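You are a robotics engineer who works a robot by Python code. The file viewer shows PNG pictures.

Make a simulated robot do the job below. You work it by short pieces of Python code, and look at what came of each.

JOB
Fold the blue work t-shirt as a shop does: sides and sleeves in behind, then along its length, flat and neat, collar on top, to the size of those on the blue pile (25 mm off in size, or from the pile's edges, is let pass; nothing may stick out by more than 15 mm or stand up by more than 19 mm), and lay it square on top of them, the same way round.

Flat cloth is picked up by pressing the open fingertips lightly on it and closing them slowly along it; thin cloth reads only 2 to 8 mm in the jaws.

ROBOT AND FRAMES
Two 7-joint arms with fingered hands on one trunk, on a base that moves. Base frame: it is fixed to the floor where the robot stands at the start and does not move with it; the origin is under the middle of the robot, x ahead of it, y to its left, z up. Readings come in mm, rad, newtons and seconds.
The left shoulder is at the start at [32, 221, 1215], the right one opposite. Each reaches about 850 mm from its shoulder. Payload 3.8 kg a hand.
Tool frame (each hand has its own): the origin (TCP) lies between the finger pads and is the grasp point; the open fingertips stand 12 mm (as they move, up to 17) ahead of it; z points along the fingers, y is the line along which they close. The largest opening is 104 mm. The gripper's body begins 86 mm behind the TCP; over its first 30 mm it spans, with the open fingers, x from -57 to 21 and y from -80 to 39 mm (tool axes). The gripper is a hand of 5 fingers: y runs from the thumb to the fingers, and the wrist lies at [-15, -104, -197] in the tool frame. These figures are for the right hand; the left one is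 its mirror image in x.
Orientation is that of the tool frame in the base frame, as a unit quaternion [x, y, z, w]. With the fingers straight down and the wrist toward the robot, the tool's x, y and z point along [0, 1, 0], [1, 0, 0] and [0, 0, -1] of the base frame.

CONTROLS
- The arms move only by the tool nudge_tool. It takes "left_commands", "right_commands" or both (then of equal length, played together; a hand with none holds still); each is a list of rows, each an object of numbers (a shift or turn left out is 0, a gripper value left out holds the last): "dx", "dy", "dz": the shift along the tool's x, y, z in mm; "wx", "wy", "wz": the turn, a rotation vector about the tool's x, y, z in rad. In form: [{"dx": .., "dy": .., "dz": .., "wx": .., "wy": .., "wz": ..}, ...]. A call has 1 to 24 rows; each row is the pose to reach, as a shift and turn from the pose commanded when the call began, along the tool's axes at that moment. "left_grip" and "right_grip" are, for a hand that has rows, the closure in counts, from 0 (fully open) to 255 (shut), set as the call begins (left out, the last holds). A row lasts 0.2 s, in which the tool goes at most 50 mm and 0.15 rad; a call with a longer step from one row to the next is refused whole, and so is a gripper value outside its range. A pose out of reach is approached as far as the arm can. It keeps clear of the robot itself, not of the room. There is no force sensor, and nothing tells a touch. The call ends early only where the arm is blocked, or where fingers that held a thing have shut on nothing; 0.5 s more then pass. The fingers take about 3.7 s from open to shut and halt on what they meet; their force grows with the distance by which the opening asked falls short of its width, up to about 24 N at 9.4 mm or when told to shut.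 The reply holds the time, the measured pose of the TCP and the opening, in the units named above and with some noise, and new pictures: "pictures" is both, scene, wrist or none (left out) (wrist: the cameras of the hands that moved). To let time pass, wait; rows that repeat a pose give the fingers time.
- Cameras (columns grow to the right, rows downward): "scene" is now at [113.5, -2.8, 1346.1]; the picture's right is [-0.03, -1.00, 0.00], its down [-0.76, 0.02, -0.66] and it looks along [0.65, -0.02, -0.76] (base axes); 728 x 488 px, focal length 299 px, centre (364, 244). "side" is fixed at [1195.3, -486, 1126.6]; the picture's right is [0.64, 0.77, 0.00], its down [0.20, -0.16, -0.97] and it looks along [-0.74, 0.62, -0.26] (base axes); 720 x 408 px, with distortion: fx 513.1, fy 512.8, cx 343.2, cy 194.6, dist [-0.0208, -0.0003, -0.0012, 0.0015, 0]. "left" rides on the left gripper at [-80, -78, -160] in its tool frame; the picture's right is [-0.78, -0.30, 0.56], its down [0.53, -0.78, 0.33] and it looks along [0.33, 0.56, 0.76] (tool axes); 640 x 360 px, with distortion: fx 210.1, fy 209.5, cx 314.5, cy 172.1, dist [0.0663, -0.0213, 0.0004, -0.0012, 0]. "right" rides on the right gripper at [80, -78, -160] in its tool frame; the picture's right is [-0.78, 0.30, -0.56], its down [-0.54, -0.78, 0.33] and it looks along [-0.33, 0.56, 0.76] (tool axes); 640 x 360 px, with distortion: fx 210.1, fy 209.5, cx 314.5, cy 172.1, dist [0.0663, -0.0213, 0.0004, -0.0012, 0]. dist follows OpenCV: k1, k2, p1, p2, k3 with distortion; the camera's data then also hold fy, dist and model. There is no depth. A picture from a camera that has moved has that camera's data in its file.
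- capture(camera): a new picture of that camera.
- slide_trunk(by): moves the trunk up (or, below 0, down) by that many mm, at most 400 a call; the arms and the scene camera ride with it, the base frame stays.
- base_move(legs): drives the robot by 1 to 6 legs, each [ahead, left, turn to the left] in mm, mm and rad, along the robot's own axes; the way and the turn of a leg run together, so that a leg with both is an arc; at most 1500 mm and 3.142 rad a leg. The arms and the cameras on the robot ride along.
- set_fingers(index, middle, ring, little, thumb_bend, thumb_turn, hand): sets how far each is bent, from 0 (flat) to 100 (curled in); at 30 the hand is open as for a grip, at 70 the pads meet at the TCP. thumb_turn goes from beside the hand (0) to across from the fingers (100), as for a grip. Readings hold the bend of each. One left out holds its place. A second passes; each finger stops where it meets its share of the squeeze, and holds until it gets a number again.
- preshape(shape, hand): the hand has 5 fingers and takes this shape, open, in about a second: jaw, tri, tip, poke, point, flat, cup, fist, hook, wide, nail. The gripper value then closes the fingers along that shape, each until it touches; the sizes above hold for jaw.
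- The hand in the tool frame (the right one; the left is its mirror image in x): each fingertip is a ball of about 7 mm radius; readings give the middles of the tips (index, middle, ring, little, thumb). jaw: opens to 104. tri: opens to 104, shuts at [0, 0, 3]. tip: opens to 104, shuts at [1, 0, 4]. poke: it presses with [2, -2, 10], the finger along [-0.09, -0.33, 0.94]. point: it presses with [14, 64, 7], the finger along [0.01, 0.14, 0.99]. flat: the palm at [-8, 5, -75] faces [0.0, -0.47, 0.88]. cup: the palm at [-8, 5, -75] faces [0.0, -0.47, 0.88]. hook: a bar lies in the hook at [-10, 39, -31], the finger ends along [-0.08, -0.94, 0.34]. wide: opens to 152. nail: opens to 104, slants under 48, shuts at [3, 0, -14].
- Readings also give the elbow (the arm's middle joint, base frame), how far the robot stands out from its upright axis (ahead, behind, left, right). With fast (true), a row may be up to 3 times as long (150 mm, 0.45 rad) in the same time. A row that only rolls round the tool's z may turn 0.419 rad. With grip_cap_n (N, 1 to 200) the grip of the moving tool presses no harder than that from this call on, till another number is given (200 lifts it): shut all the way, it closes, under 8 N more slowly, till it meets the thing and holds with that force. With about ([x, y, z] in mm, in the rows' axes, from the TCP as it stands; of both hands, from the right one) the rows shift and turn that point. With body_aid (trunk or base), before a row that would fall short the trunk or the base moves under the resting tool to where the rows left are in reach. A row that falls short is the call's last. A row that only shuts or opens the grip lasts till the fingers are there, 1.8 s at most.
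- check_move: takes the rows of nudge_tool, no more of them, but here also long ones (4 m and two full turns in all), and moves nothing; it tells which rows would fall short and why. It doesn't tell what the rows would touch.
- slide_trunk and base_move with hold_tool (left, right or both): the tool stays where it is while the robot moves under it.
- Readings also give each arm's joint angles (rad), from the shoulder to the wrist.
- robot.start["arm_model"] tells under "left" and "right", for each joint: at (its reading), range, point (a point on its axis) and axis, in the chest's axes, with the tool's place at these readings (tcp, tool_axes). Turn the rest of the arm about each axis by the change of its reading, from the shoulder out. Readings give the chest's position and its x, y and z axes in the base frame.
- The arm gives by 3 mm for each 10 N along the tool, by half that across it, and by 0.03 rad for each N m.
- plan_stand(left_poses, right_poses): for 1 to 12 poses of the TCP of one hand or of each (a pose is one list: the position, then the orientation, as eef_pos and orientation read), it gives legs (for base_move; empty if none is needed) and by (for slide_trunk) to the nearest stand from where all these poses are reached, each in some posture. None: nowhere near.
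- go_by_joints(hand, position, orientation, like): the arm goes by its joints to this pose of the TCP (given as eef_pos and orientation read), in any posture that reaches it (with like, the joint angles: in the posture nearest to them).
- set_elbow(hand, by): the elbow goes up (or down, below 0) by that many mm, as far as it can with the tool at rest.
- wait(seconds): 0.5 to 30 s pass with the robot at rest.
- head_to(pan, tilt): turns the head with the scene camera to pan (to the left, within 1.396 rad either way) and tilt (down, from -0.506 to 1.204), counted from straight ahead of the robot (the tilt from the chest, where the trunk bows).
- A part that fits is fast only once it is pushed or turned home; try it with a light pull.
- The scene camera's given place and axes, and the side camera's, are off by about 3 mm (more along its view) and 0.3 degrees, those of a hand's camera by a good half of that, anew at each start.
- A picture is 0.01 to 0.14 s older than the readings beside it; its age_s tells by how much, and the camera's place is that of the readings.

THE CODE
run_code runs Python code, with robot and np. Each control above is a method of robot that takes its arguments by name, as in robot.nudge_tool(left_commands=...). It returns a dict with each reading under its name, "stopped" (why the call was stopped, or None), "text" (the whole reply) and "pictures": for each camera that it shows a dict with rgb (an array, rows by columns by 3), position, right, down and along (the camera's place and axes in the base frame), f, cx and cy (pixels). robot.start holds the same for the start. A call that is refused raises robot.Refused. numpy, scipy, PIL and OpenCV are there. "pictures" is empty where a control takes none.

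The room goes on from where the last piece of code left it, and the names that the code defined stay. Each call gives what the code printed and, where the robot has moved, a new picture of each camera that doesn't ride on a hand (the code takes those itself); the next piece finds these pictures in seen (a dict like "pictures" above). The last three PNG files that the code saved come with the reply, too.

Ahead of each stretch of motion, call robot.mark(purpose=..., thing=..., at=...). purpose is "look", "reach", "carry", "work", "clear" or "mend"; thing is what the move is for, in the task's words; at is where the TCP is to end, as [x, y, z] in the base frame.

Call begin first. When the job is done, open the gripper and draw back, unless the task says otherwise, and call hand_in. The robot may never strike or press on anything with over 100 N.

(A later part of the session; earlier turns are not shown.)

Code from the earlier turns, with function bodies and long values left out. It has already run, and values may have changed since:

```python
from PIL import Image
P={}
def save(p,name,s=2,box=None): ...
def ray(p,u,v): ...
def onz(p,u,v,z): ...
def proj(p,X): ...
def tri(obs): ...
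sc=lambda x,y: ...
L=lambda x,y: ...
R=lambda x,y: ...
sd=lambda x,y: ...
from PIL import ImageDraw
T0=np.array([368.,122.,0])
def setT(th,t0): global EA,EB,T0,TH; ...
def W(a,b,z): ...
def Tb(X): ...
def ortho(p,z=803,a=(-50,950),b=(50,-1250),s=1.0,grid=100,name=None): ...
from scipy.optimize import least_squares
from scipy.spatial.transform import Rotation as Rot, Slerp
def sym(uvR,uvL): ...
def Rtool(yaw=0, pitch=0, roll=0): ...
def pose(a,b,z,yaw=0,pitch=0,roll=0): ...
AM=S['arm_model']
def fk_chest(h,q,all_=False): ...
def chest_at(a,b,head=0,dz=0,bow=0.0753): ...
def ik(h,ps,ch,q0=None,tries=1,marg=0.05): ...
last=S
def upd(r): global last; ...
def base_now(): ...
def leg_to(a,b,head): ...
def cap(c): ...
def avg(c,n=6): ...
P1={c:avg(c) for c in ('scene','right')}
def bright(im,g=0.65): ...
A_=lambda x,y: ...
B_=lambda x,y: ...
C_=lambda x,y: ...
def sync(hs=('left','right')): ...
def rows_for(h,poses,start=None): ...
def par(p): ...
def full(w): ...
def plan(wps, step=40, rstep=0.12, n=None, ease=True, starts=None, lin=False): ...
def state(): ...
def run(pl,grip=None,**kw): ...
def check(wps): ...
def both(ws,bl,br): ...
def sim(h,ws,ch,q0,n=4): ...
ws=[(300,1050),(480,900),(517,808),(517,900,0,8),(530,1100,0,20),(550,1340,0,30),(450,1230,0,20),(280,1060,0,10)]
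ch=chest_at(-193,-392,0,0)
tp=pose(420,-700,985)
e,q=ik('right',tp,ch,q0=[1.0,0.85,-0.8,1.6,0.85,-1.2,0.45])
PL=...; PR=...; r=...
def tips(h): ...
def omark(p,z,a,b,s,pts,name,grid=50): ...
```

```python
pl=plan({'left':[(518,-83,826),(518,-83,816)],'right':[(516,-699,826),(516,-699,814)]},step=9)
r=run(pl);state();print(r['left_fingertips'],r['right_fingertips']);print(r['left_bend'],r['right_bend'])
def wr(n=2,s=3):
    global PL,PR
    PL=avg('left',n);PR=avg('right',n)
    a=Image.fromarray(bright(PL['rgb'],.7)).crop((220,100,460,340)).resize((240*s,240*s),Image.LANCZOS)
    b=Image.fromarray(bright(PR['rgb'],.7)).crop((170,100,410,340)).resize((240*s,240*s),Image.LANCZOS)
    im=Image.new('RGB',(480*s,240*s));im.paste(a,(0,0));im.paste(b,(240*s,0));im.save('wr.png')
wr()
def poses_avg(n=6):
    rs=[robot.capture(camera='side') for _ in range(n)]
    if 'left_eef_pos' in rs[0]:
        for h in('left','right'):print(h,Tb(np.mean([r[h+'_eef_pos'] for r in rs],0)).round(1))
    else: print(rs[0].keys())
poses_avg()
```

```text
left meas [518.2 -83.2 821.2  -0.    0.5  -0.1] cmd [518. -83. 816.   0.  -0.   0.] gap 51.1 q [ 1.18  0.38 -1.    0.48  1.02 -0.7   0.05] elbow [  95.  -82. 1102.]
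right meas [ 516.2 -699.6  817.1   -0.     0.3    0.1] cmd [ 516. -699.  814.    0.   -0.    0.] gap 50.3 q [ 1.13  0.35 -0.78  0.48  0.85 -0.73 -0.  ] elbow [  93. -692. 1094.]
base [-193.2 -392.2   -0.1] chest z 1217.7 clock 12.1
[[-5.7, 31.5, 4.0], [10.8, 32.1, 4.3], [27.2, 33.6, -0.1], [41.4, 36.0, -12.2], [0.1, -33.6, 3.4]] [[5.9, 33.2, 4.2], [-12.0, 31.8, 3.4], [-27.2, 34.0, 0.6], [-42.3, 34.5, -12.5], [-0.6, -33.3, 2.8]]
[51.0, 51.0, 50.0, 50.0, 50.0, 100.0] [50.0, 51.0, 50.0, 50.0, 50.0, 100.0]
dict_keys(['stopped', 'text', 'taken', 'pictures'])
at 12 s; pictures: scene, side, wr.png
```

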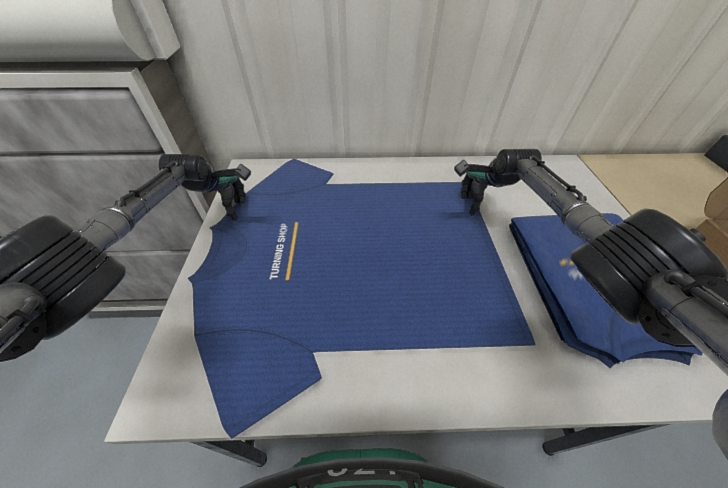

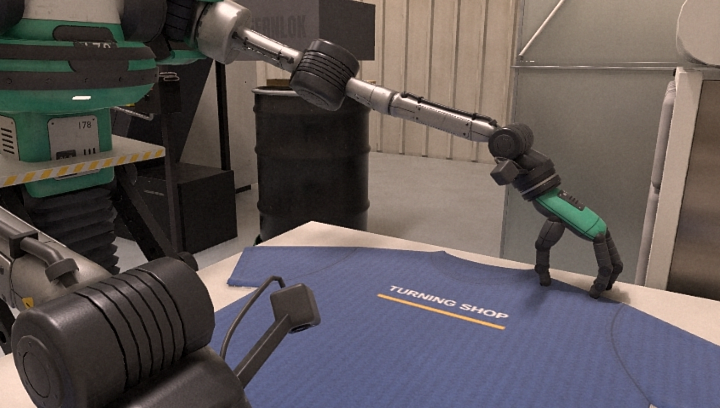

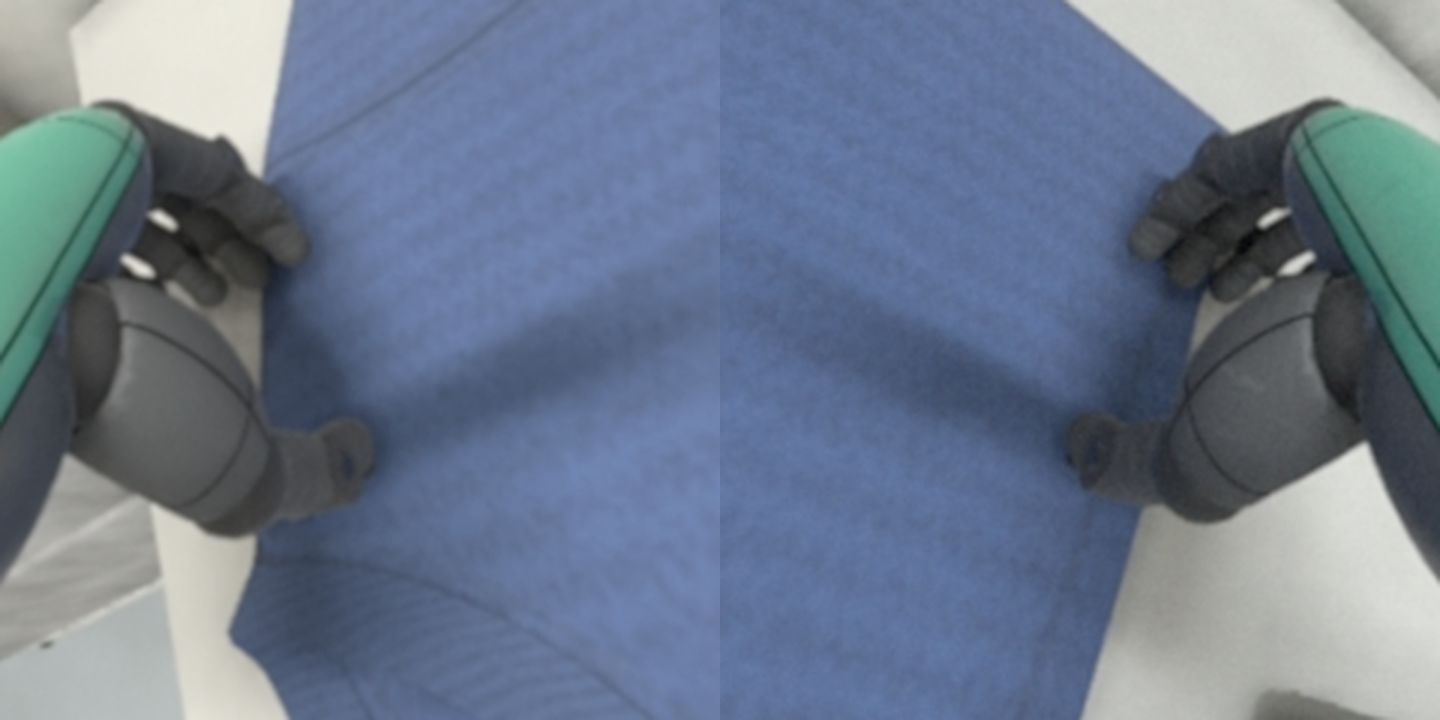

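```python
robot.mark(purpose='reach',thing='blue work t-shirt, pinch at shoulder and hem',at=list(map(float,W(516,-699,815))))
pl={'left':[pose(518,-83,818)]*10,'right':[pose(516,-699,814)]*10}
r=run(pl,grip=255);state();print(r['left_fingertips'],r['right_fingertips']);print(r['left_bend'],r['right_bend'])
wr()
```

```text
left meas [517.9 -82.8 822.4  -0.    0.2  -0. ] cmd [518. -83. 818.   0.  -0.   0.] gap 0.0 q [ 1.18  0.39 -1.    0.49  1.01 -0.71  0.05] elbow [  95.  -82. 1103.]
right meas [ 517.3 -699.3  818.6   -0.     0.4    0.2] cmd [ 516. -699.  814.    0.   -0.    0.] gap 0.0 q [ 1.13  0.35 -0.78  0.47  0.85 -0.73 -0.  ] elbow [  94. -692. 1095.]
base [-193.2 -392.2   -0.1] chest z 1217.6 clock 14.6
[[-5.5, 5.2, 5.2], [11.9, 3.7, 5.1], [26.2, -1.2, 1.3], [43.4, 2.0, -11.7], [0.0, -10.9, 3.9]] [[7.0, 4.6, 5.1], [-11.3, 2.4, 5.1], [-27.7, -0.2, 0.2], [-41.7, 1.5, -12.0], [1.0, -14.6, 3.9]]
[68.0, 70.0, 72.0, 72.0, 70.0, 100.0] [68.0, 71.0, 72.0, 72.0, 70.0, 100.0]
at 15 s; pictures: scene, side, wr.png
```

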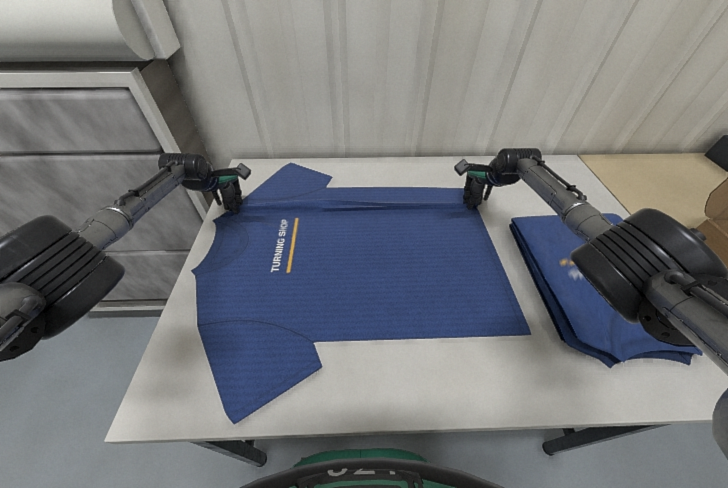

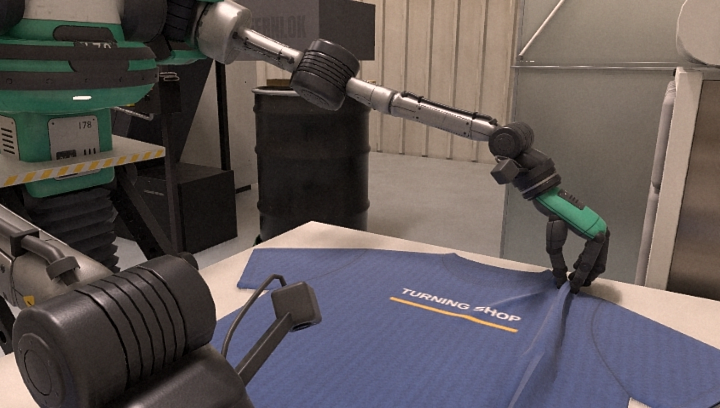

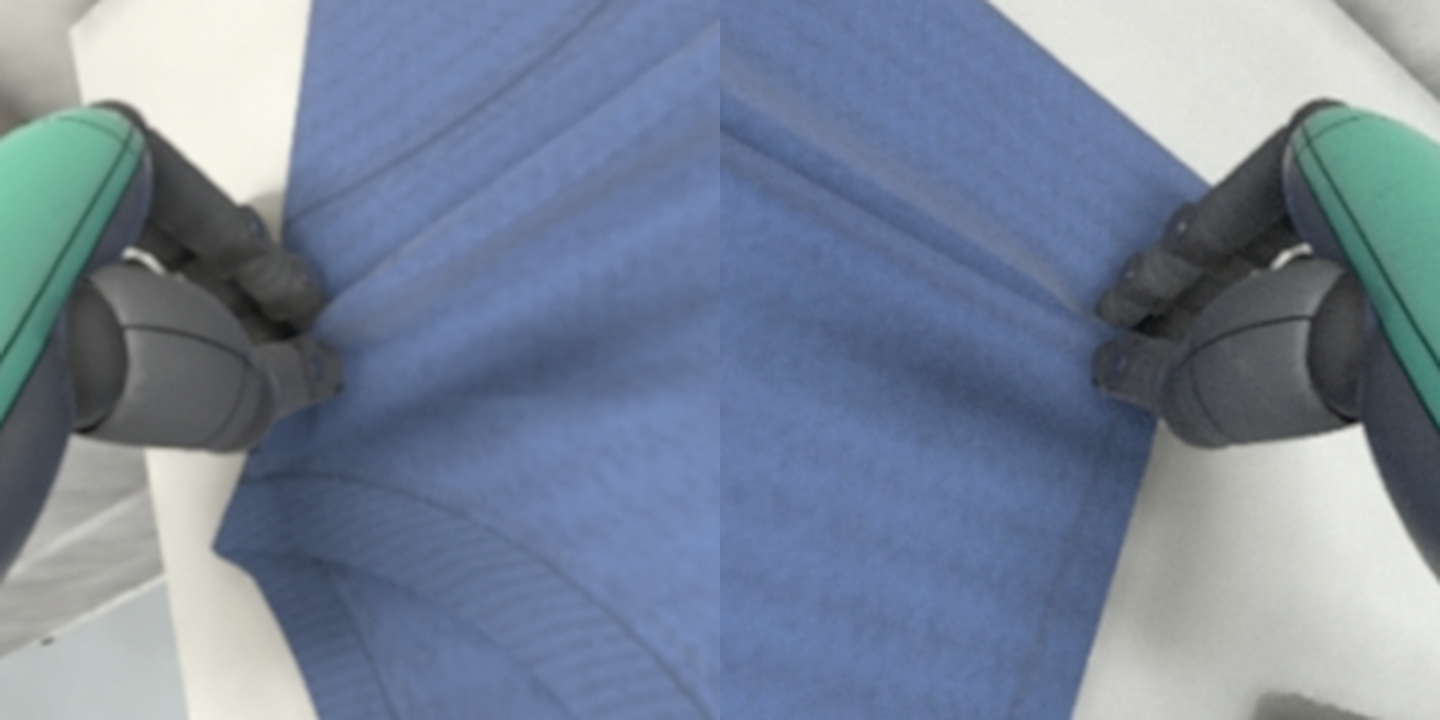

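```python
robot.mark(purpose='work',thing='blue work t-shirt: lift by the far fold line to turn it face down',at=list(map(float,W(550,-699,1335))))
pl=plan({'left':[(518,-83,850,0,2),(518,-82,930,0,9)],'right':[(516,-699,847,0,2),(516,-700,927,0,9)]},step=22)
r=run(pl);state();print(r['left_fingertips'],r['right_fingertips'])
wr()
save(PL,'left.png',2);save(PR,'right.png',2)
```

```text
left meas [516.8 -81.3 930.1   0.1   9.    0.1] cmd [518. -82. 930.  -0.   9.   0.] gap 0.0 q [ 1.17  0.69 -1.03  1.08  0.87 -0.82  0.39] elbow [  59.   -1. 1117.]
right meas [ 516.3 -700.   927.4   -0.1    9.1   -0. ] cmd [ 516. -700.  927.   -0.    9.    0.] gap 0.0 q [ 1.06  0.63 -0.79  1.07  0.75 -0.88  0.3 ] elbow [  56. -765. 1093.]
base [-193.2 -392.2   -0.1] chest z 1217.6 clock 17.4
[[-6.0, 5.5, 5.1], [11.9, 3.7, 5.1], [26.2, -1.2, 1.3], [43.4, 2.0, -11.7], [-0.1, -8.2, 3.7]] [[6.5, 6.3, 4.5], [-8.8, 3.2, 5.0], [-27.7, -0.2, 0.2], [-42.1, 0.8, -12.5], [1.0, -10.4, 4.8]]
at 18 s; pictures: scene, side, wr.png, left.png, right.png
```

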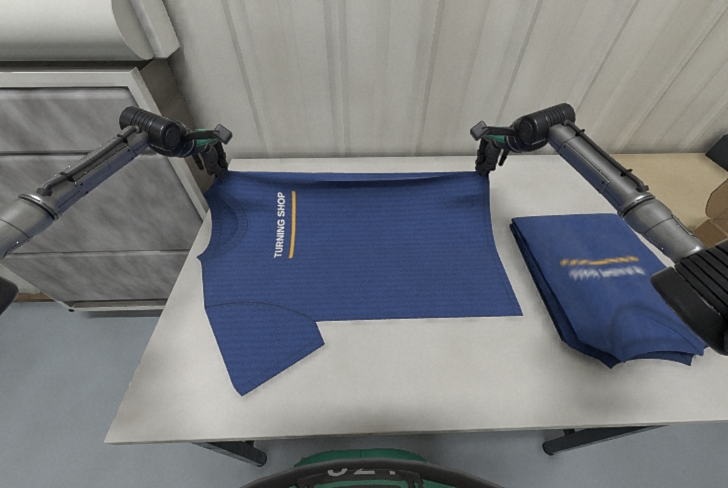

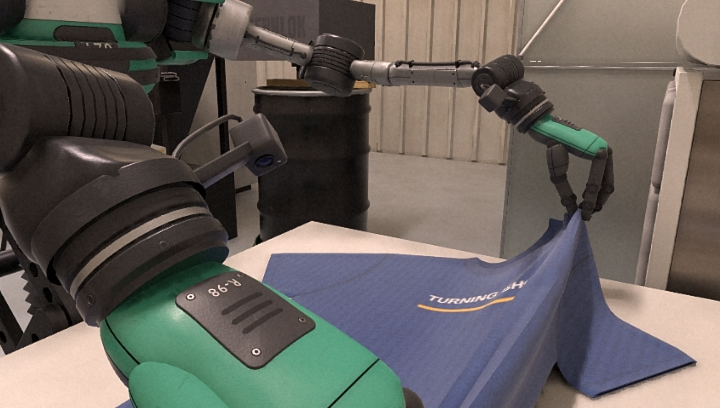

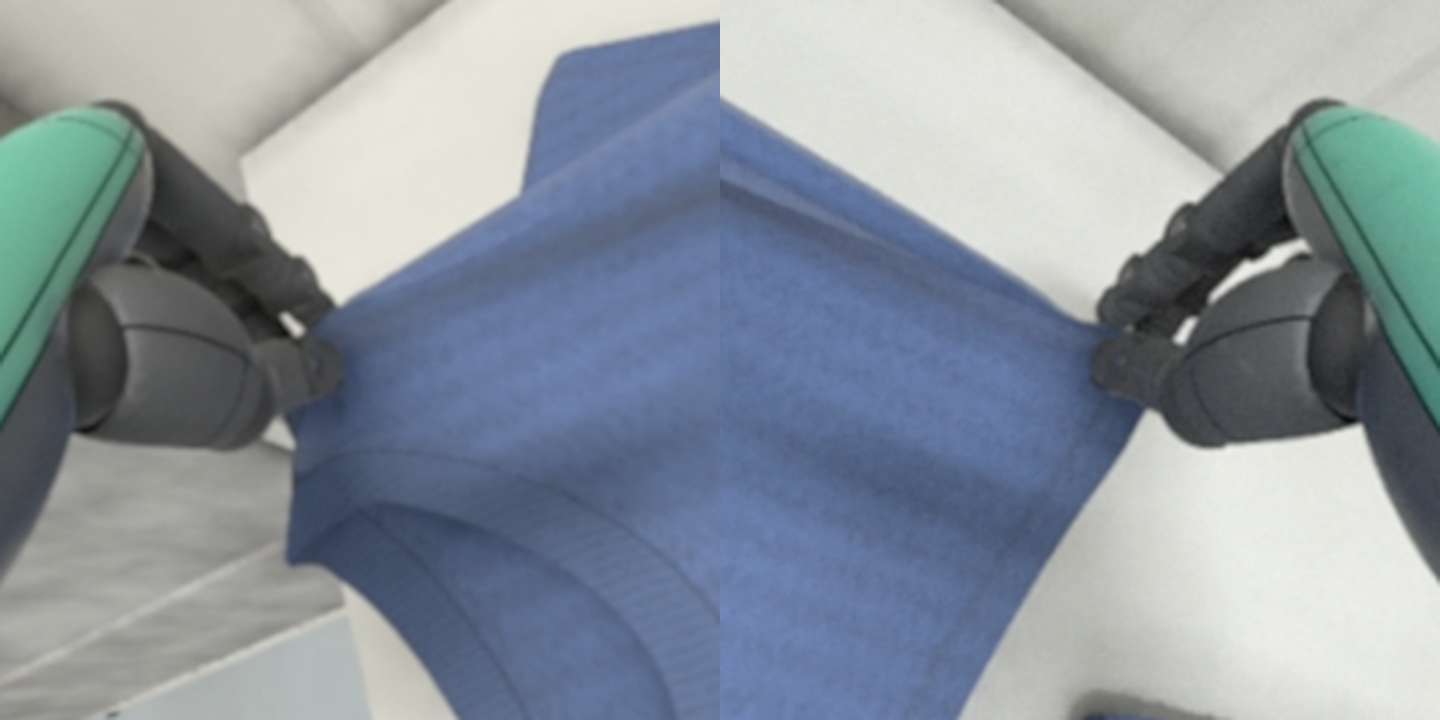

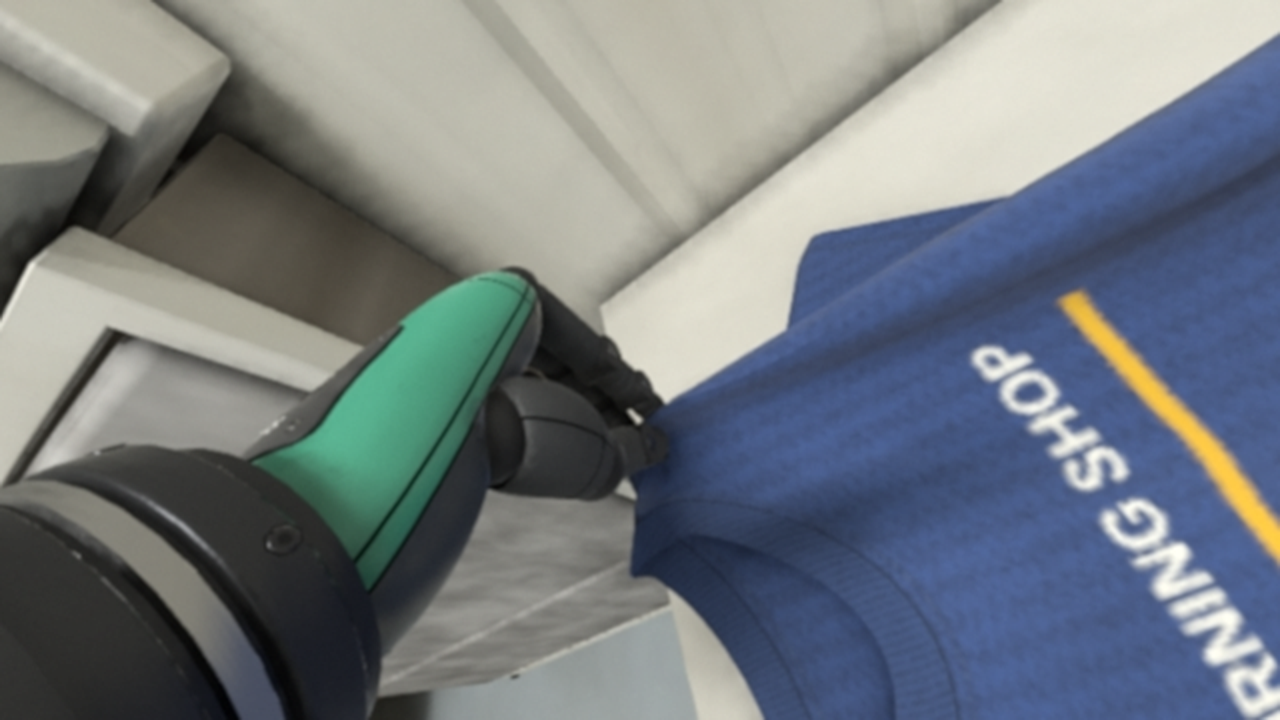

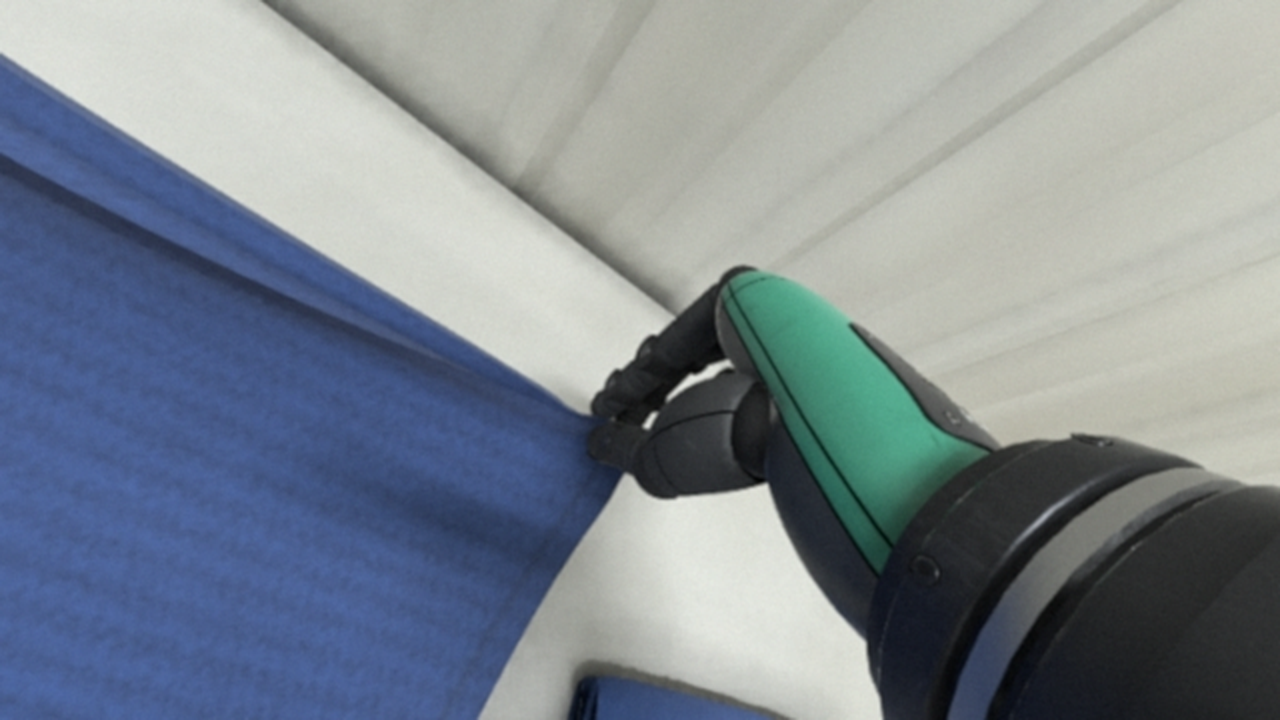

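```python
pl=plan({'left':[(532,-80,1100,0,20),(560,-80,1328,0,30)],'right':[(531,-702,1097,0,20),(560,-702,1325,0,30)]},step=30)
print(len(pl['left']))
r=run(pl);state()
PL=avg('left',2);PR=avg('right',2)
save(PL,'left.png',2);save(PR,'right.png',2)
```

```text
16
left meas [ 559.   -79.7 1328.1   -0.2   29.9    0. ] cmd [ 560.  -80. 1328.    0.   30.    0.] gap 0.0 q [ 1.78  0.55 -0.89  0.85  0.9  -1.04  0.18] elbow [  96.  -36. 1267.]
right meas [ 558.3 -701.3 1325.5    0.1   30.4   -0. ] cmd [ 560. -702. 1325.    0.   30.    0.] gap 0.0 q [ 1.69  0.5  -0.67  0.88  0.74 -1.09  0.13] elbow [ 102. -734. 1249.]
base [-193.2 -392.2   -0.1] chest z 1217.7 clock 21.6
at 23 s; pictures: scene, side, left.png, right.png
```

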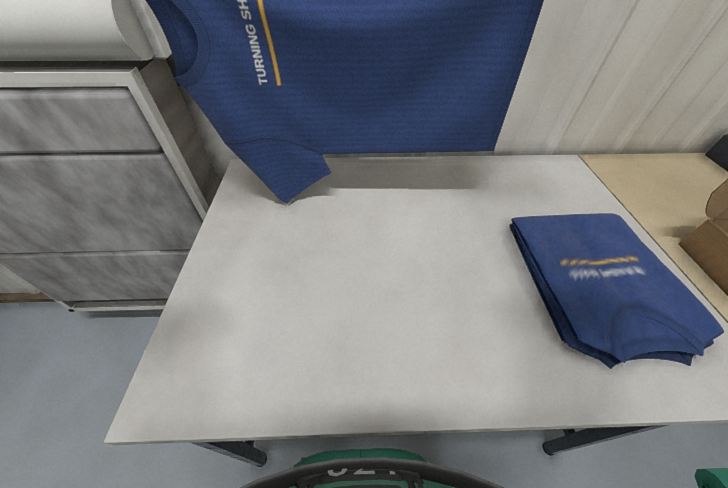

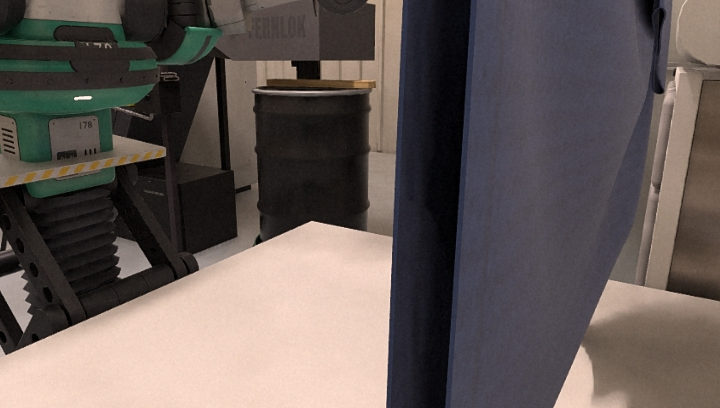

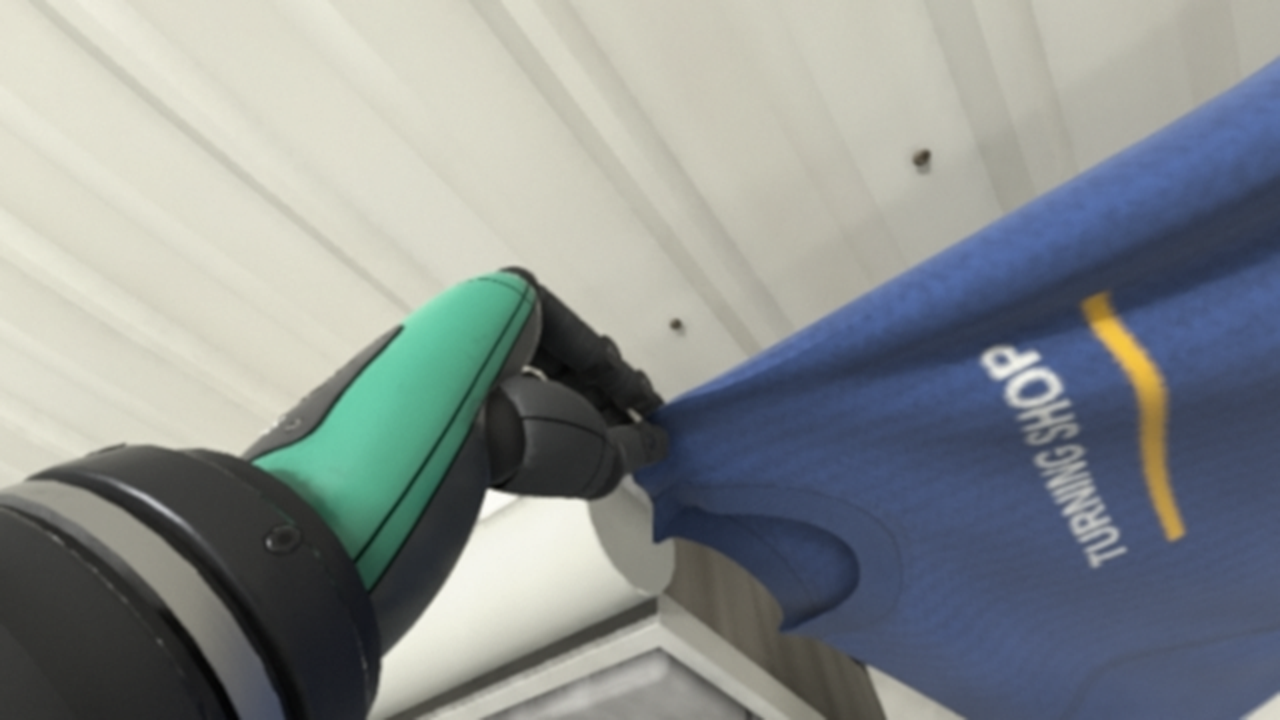

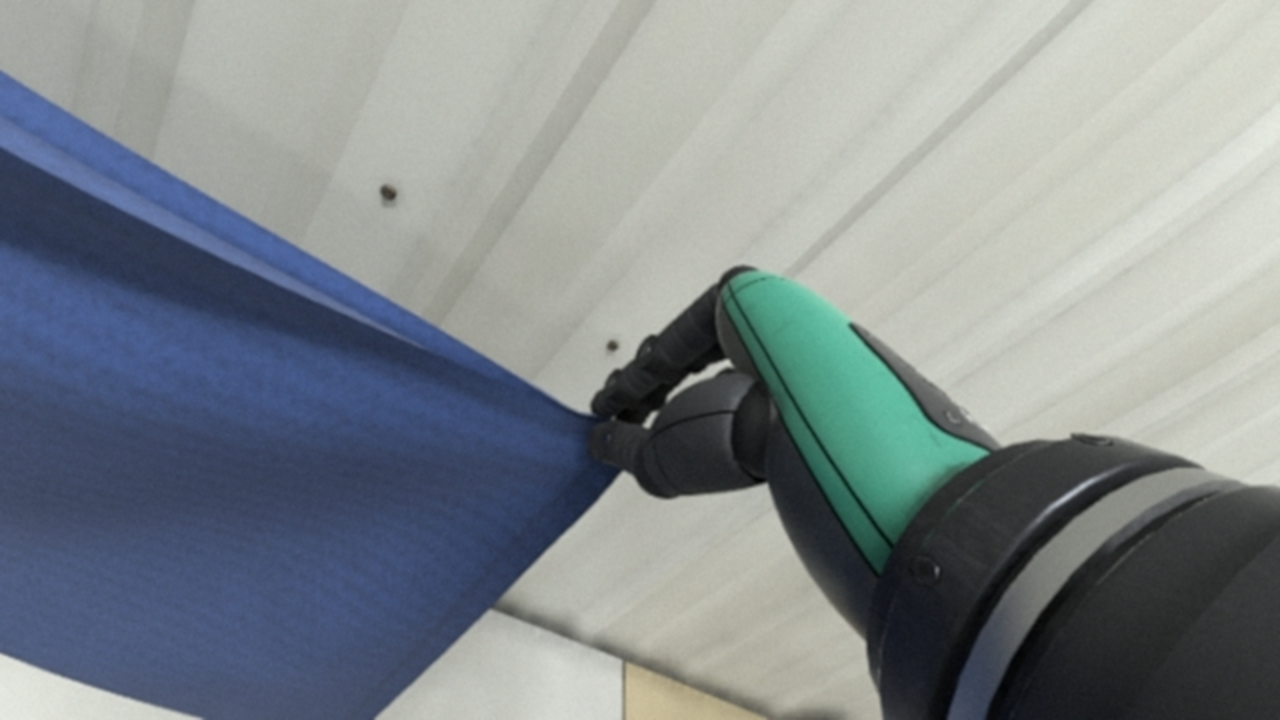

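```python
Ps=avg('scene',4)
save(bright(Ps['rgb']),'a.png',5,(200,100,400,240))
def ona(p,u,v,a):
    o,d=ray(p,u,v);t=(a-(o-T0)@EA)/(d@EA);return Tb(o+t*d)
print(Tb(onz(Ps,287,204,801)),[ona(Ps,287,204,a).round(0) for a in (520,540,560)])
print('hem low',ona(Ps,496,150,560),'armpit',ona(Ps,324,154,560),'sleeve corner',ona(Ps,331,173,560))
```

```text
[ 543.98438202 -205.37626703  801.        ] [array([ 520., -213.,  822.]), array([ 540., -207.,  804.]), array([ 560., -201.,  787.])]
hem low [ 560.         -738.23512481  946.19207602] armpit [ 560.        -319.2373783  943.2612675] sleeve corner [ 560.         -331.63789095  888.03468873]
at 23 s; pictures: a.png
```

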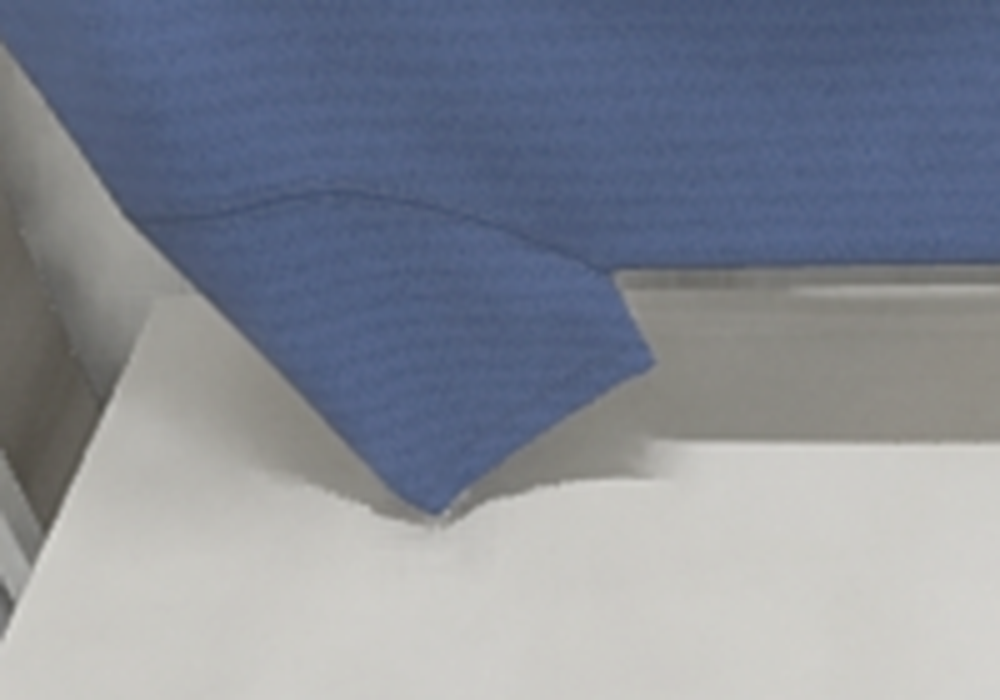

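```python
wsA=[(590,1345,0,40),(618,1345,0,48),(585,1320,0,42),(480,1230,0,28),(290,1050,0,12)]
wsB=[(290,1050,0,12),(140,902,0,18),(52,826,0,28)]
q=sim('right',both(wsA,-80,-702)['right'],chest_at(-193,-392),last['right_joint angles'])
for ab in (-340,-390):
    print(ab);sim('right',both(wsB,-80,-702)['right'],chest_at(ab,-392),q)
check(both(wsA,-80,-702))
# knee position from two side views
def relpt(q,x,y,h):
    c,s=np.cos(h),np.sin(h);return [x+c*q[0]-s*q[1],y+s*q[0]+c*q[1],q[2]]
f=lambda q:np.r_[proj(P['side'],relpt(q,-1.2,-4.1,0.004))[0]-[248.5,205],proj(P['side'],relpt(q,305.5,-310.8,.313))[0]-[189,263]]
rr=least_squares(f,[110,120,780]);print(rr.x,rr.fun)
```

```text
[ 590. -702. 1345.    0.   40.    0.] 0.0 [ 1.68  0.46 -0.66  0.81  0.71 -0.88  0.12]
   [ 618. -702. 1345.    0.   48.    0.] 0.0 [ 1.66  0.43 -0.66  0.73  0.68 -0.66  0.1 ]
   [ 585. -702. 1320.    0.   42.    0.] 0.0 [ 1.56  0.53 -0.66  0.98  0.67 -0.85  0.2 ]
   [ 480. -702. 1230.    0.   28.    0.] 0.0 [ 1.29  0.82 -0.62  1.54  0.77 -1.18  0.41]
   [ 290. -702. 1050.    0.   12.    0.] 0.0 [ 0.76  1.53 -0.65  2.24  0.95 -0.99  0.87]
-340
   [ 290. -702. 1050.    0.   12.    0.] 0.0 [ 1.02  0.94 -0.71  1.65  0.83 -1.14  0.5 ]
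   [ 140. -702.  902.    0.   18.    0.] 0.0 [ 0.36  1.45 -0.76  2.17  0.21 -0.71  1.32]
   [  52. -702.  826.    0.   28.    0.] 0.0 [ 0.05  1.51 -0.95  2.21 -0.77 -0.83  2.1 ]
-390
   [ 290. -702. 1050.    0.   12.    0.] 0.0 [ 1.1   0.77 -0.7   1.39  0.78 -1.13  0.37]
   [ 140. -702.  902.    0.   18.    0.] 0.0 [ 0.35  1.21 -0.6   2.    0.37 -0.75  0.99]
   [  52. -702.  826.    0.   28.    0.] 0.0 [-0.27  1.25 -0.41  2.1  -0.57 -0.63  1.73]
every row is in reach
left fingertips at the last pose, as now bent (base frame): [[677.0, 133.0, 1047.0], [670.0, 148.0, 1046.0], [658.0, 161.0, 1049.0], [654.0, 177.0, 1062.0], [661.0, 134.0, 1045.0]]
right fingertips at the last pose, as now bent (base frame): [[865.0, -448.0, 1046.0], [868.0, -462.0, 1046.0], [869.0, -482.0, 1049.0], [872.0, -497.0, 1062.0], [852.0, -458.0, 1044.0]]
[133.13983882 109.91094547 787.3748039 ] [ 0.71399613 -1.27109945 -0.38226773  0.9355881 ]
at 23 s; pictures: scene, side
```

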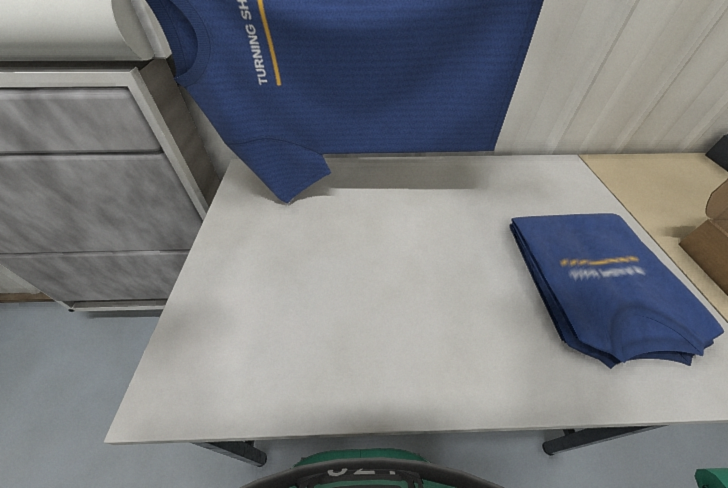

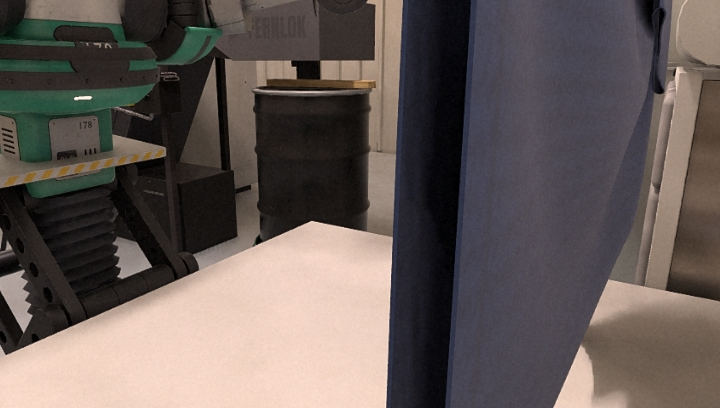

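```python
robot.mark(purpose='work',thing='blue work t-shirt: lay it face down with the first side folded in',at=list(map(float,W(52,-702,826))))
def both2(ws,bl,br,dzl=3): return {'left':[(w[0],bl,w[1]+dzl)+tuple(w[2:]) for w in ws],'right':[(w[0],br)+tuple(w[1:]) for w in ws]}
pl=plan(both2([(585,1348,0,39),(616,1350,0,47),(580,1322,0,41),(450,1203,0,26)],-79,-703),step=20,rstep=0.07)
print(len(pl['left']))
r=run(pl);state()
Ps=avg('scene',3)
save(bright(Ps['rgb']),'a.png',3,(100,0,600,300))
```

```text
18
left meas [ 449.5  -78.7 1205.4   -0.2   26.1    0. ] cmd [ 450.  -79. 1206.    0.   26.   -0.] gap 0.0 q [ 1.37  1.03 -0.85  1.68  0.9  -1.1   0.56] elbow [   7.   70. 1187.]
right meas [ 448.8 -703.3 1203.5   -0.1   26.3   -0. ] cmd [ 450. -703. 1203.    0.   26.   -0.] gap 0.0 q [ 1.2   0.94 -0.61  1.68  0.81 -1.18  0.48] elbow [  17. -837. 1155.]
base [-193.2 -392.2   -0.1] chest z 1217.4 clock 27.4
at 28 s; pictures: scene, side, a.png
```

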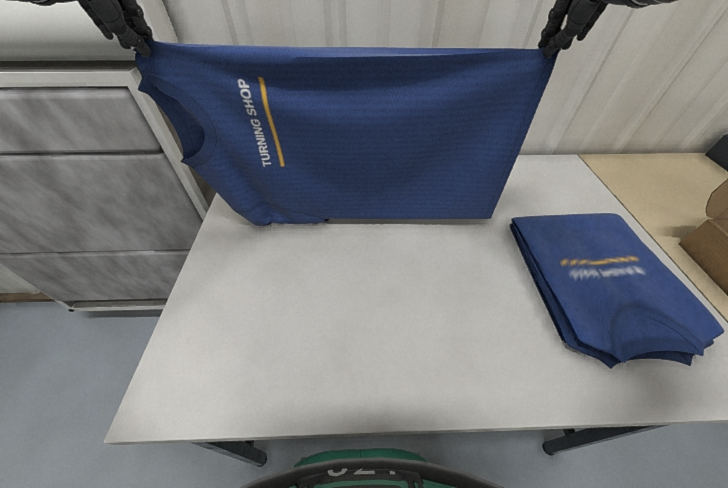

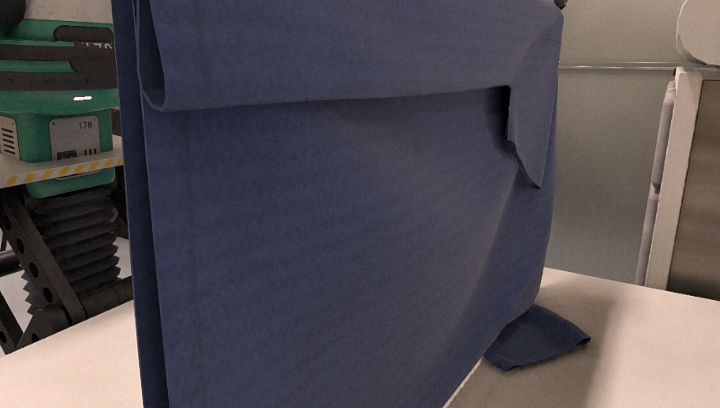

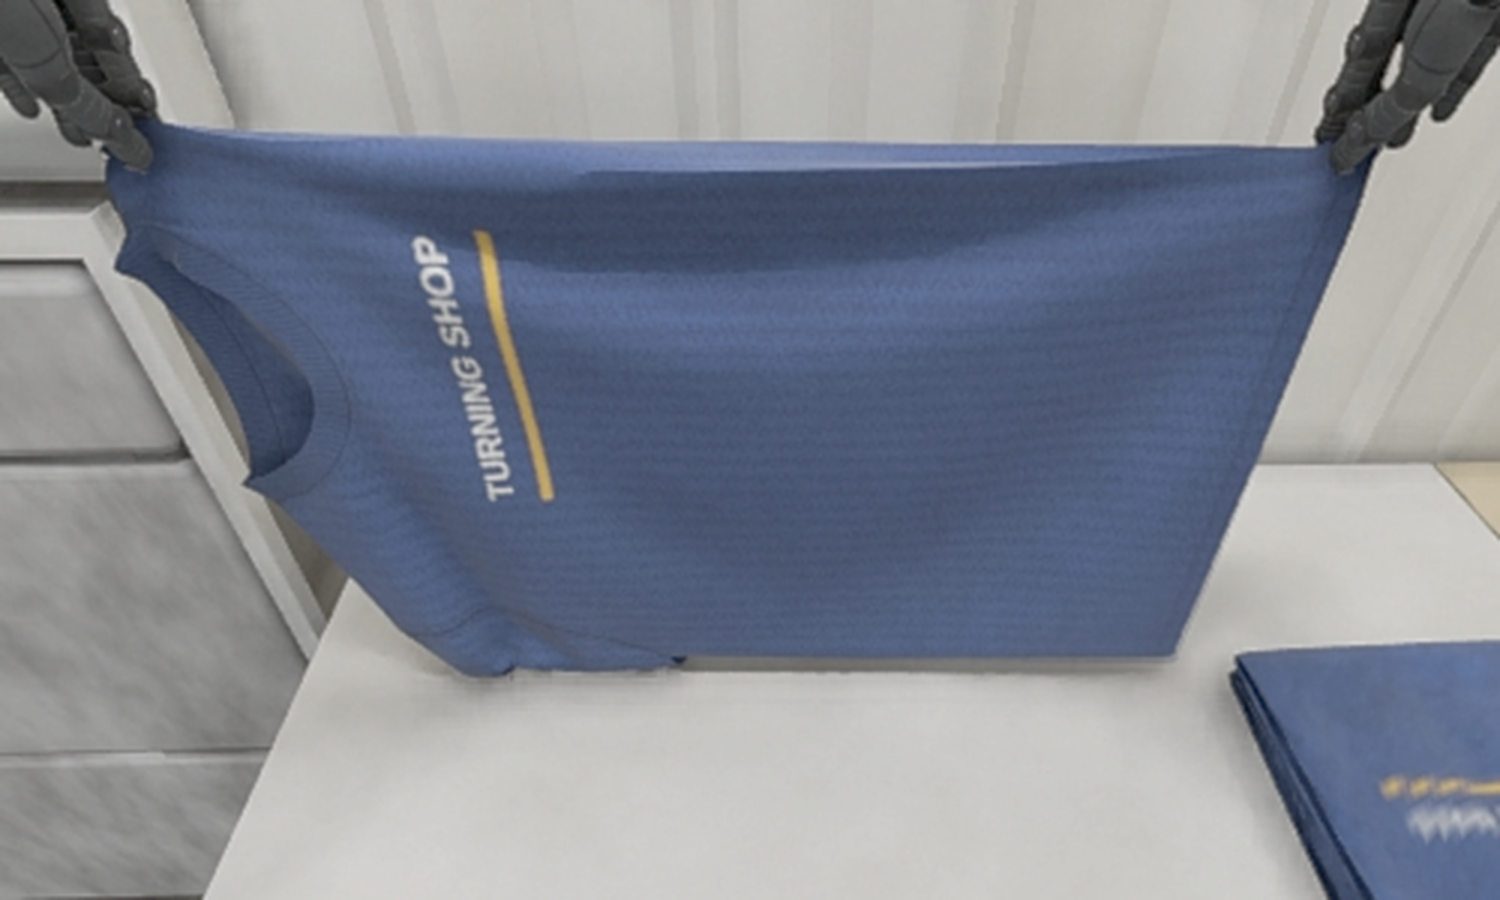

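```python
pl=plan(both2([(405,1170,0,22),(288,1058,0,12)],-79,-703),step=22,rstep=0.07)
r=run(pl);state()
if not r.get('stopped'):
    r=upd(robot.base_move(legs=[[-175,0,0]],hold_tool='both'))
    state()
    Ps=avg('scene',3)
    save(bright(Ps['rgb']),'a.png',3,(100,0,600,300))
```

```text
left meas [ 287.4  -78.3 1061.     0.2   12.1    0.1] cmd [ 288.  -79. 1061.    0.   12.   -0.] gap 0.0 q [ 1.03  1.55 -0.89  2.25  0.98 -1.    0.87] elbow [-127.  123. 1213.]
right meas [ 286.3 -703.4 1058.1   -0.1   12.3   -0.1] cmd [ 288. -703. 1058.    0.   12.   -0.] gap 0.0 q [ 0.67  1.56 -0.54  2.25  0.97 -0.99  0.87] elbow [-130. -903. 1212.]
base [-193.2 -392.2   -0.1] chest z 1217.4 clock 31.2
left meas [ 287.3  -78.2 1061.8   -0.1   12.1   -0. ] cmd [ 288.  -79. 1061.    0.   12.   -0.] gap 0.0 q [ 1.24  0.95 -0.96  1.52  0.92 -1.06  0.52] elbow [-154.   54. 1156.]
right meas [ 288.2 -703.3 1058.5    0.1   12.3    0.1] cmd [ 288. -703. 1058.    0.   12.   -0.] gap 0.0 q [ 1.07  0.85 -0.69  1.51  0.82 -1.15  0.42] elbow [-150. -819. 1122.]
base [-368.6 -389.     0.2] chest z 1217.9 clock 35.5
at 36 s; pictures: scene, side, a.png
```

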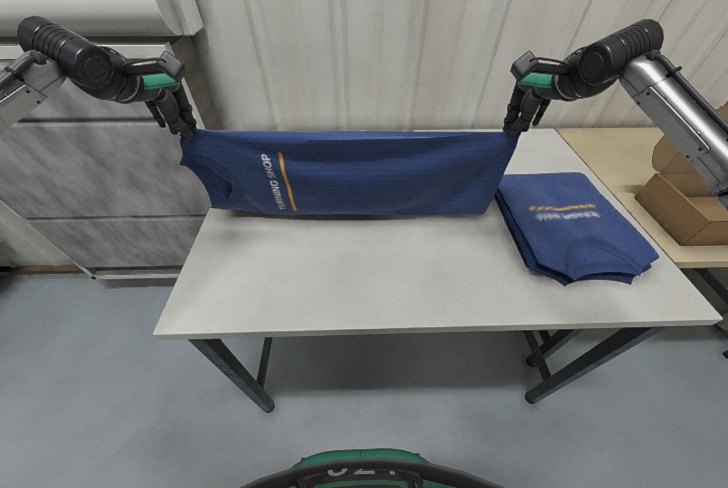

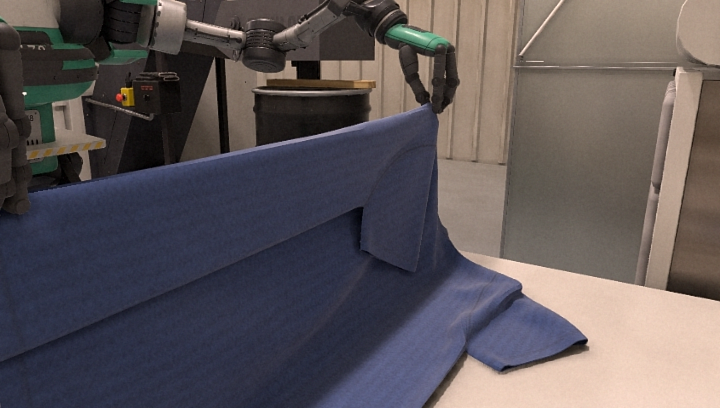

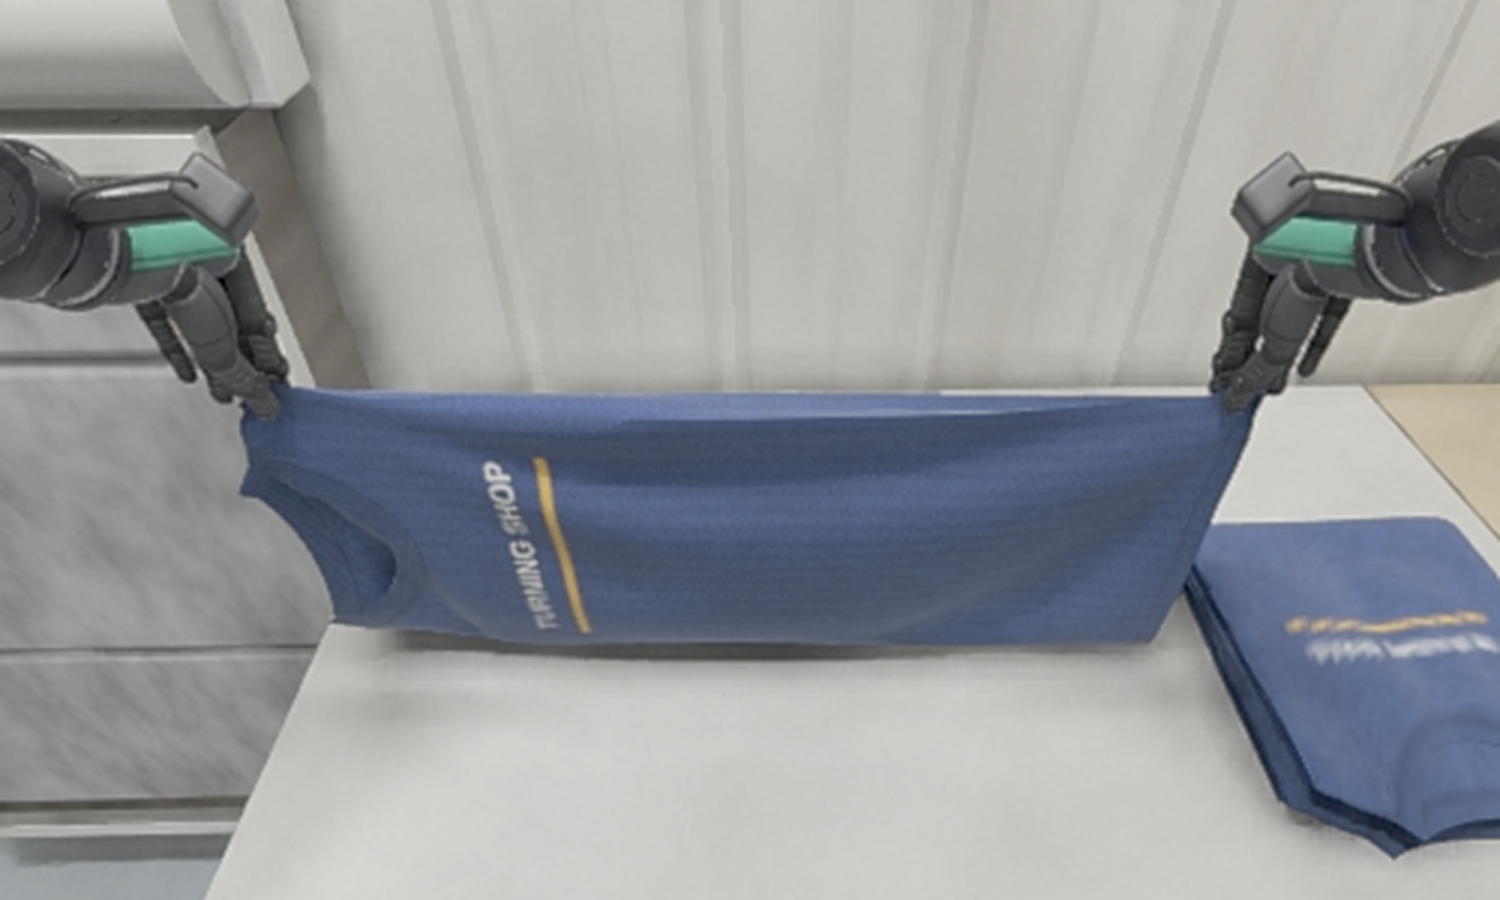

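```python
Pd=avg('side',2)
print([Tb(onz(Pd,u,v,805)).round(0) for u,v in ((467,352),(422,406),(588,341),(500,371),(522,285))])
pl=plan(both2([(200,985,0,14),(115,900,0,19),(45,838,0,27)],-79,-703),step=20,rstep=0.07)
r=run(pl);state()
Ps=avg('scene',3);Pd=avg('side',2)
ortho(Ps,z=805,a=(-50,700),b=(50,-830),s=1.4,grid=50,name='o1.png')
save(bright(Pd['rgb']),'a.png',2)
wr()
```

```text
[array([ 444., -322.,  805.]), array([ 439., -436.,  805.]), array([ 558., -224.,  805.]), array([ 486., -339.,  805.]), array([ 453., -106.,  805.])]
left meas [ 45.2 -78.7 841.3   0.1  27.3  -0.4] cmd [ 45. -79. 841.   0.  27.  -0.] gap 0.0 q [ 0.35  1.52 -1.17  2.21 -0.65 -0.78  2.04] elbow [-313.  122. 1179.]
right meas [  47.  -702.8  837.5    0.1   27.3    0.2] cmd [  45. -703.  838.    0.   27.   -0.] gap 0.0 q [-0.15  1.48 -0.65  2.19 -0.65 -0.75  2.  ] elbow [-322. -901. 1168.]
base [-368.5 -389.1    0.2] chest z 1217.8 clock 40.8
at 41 s; pictures: scene, side, o1.png, a.png, wr.png
```

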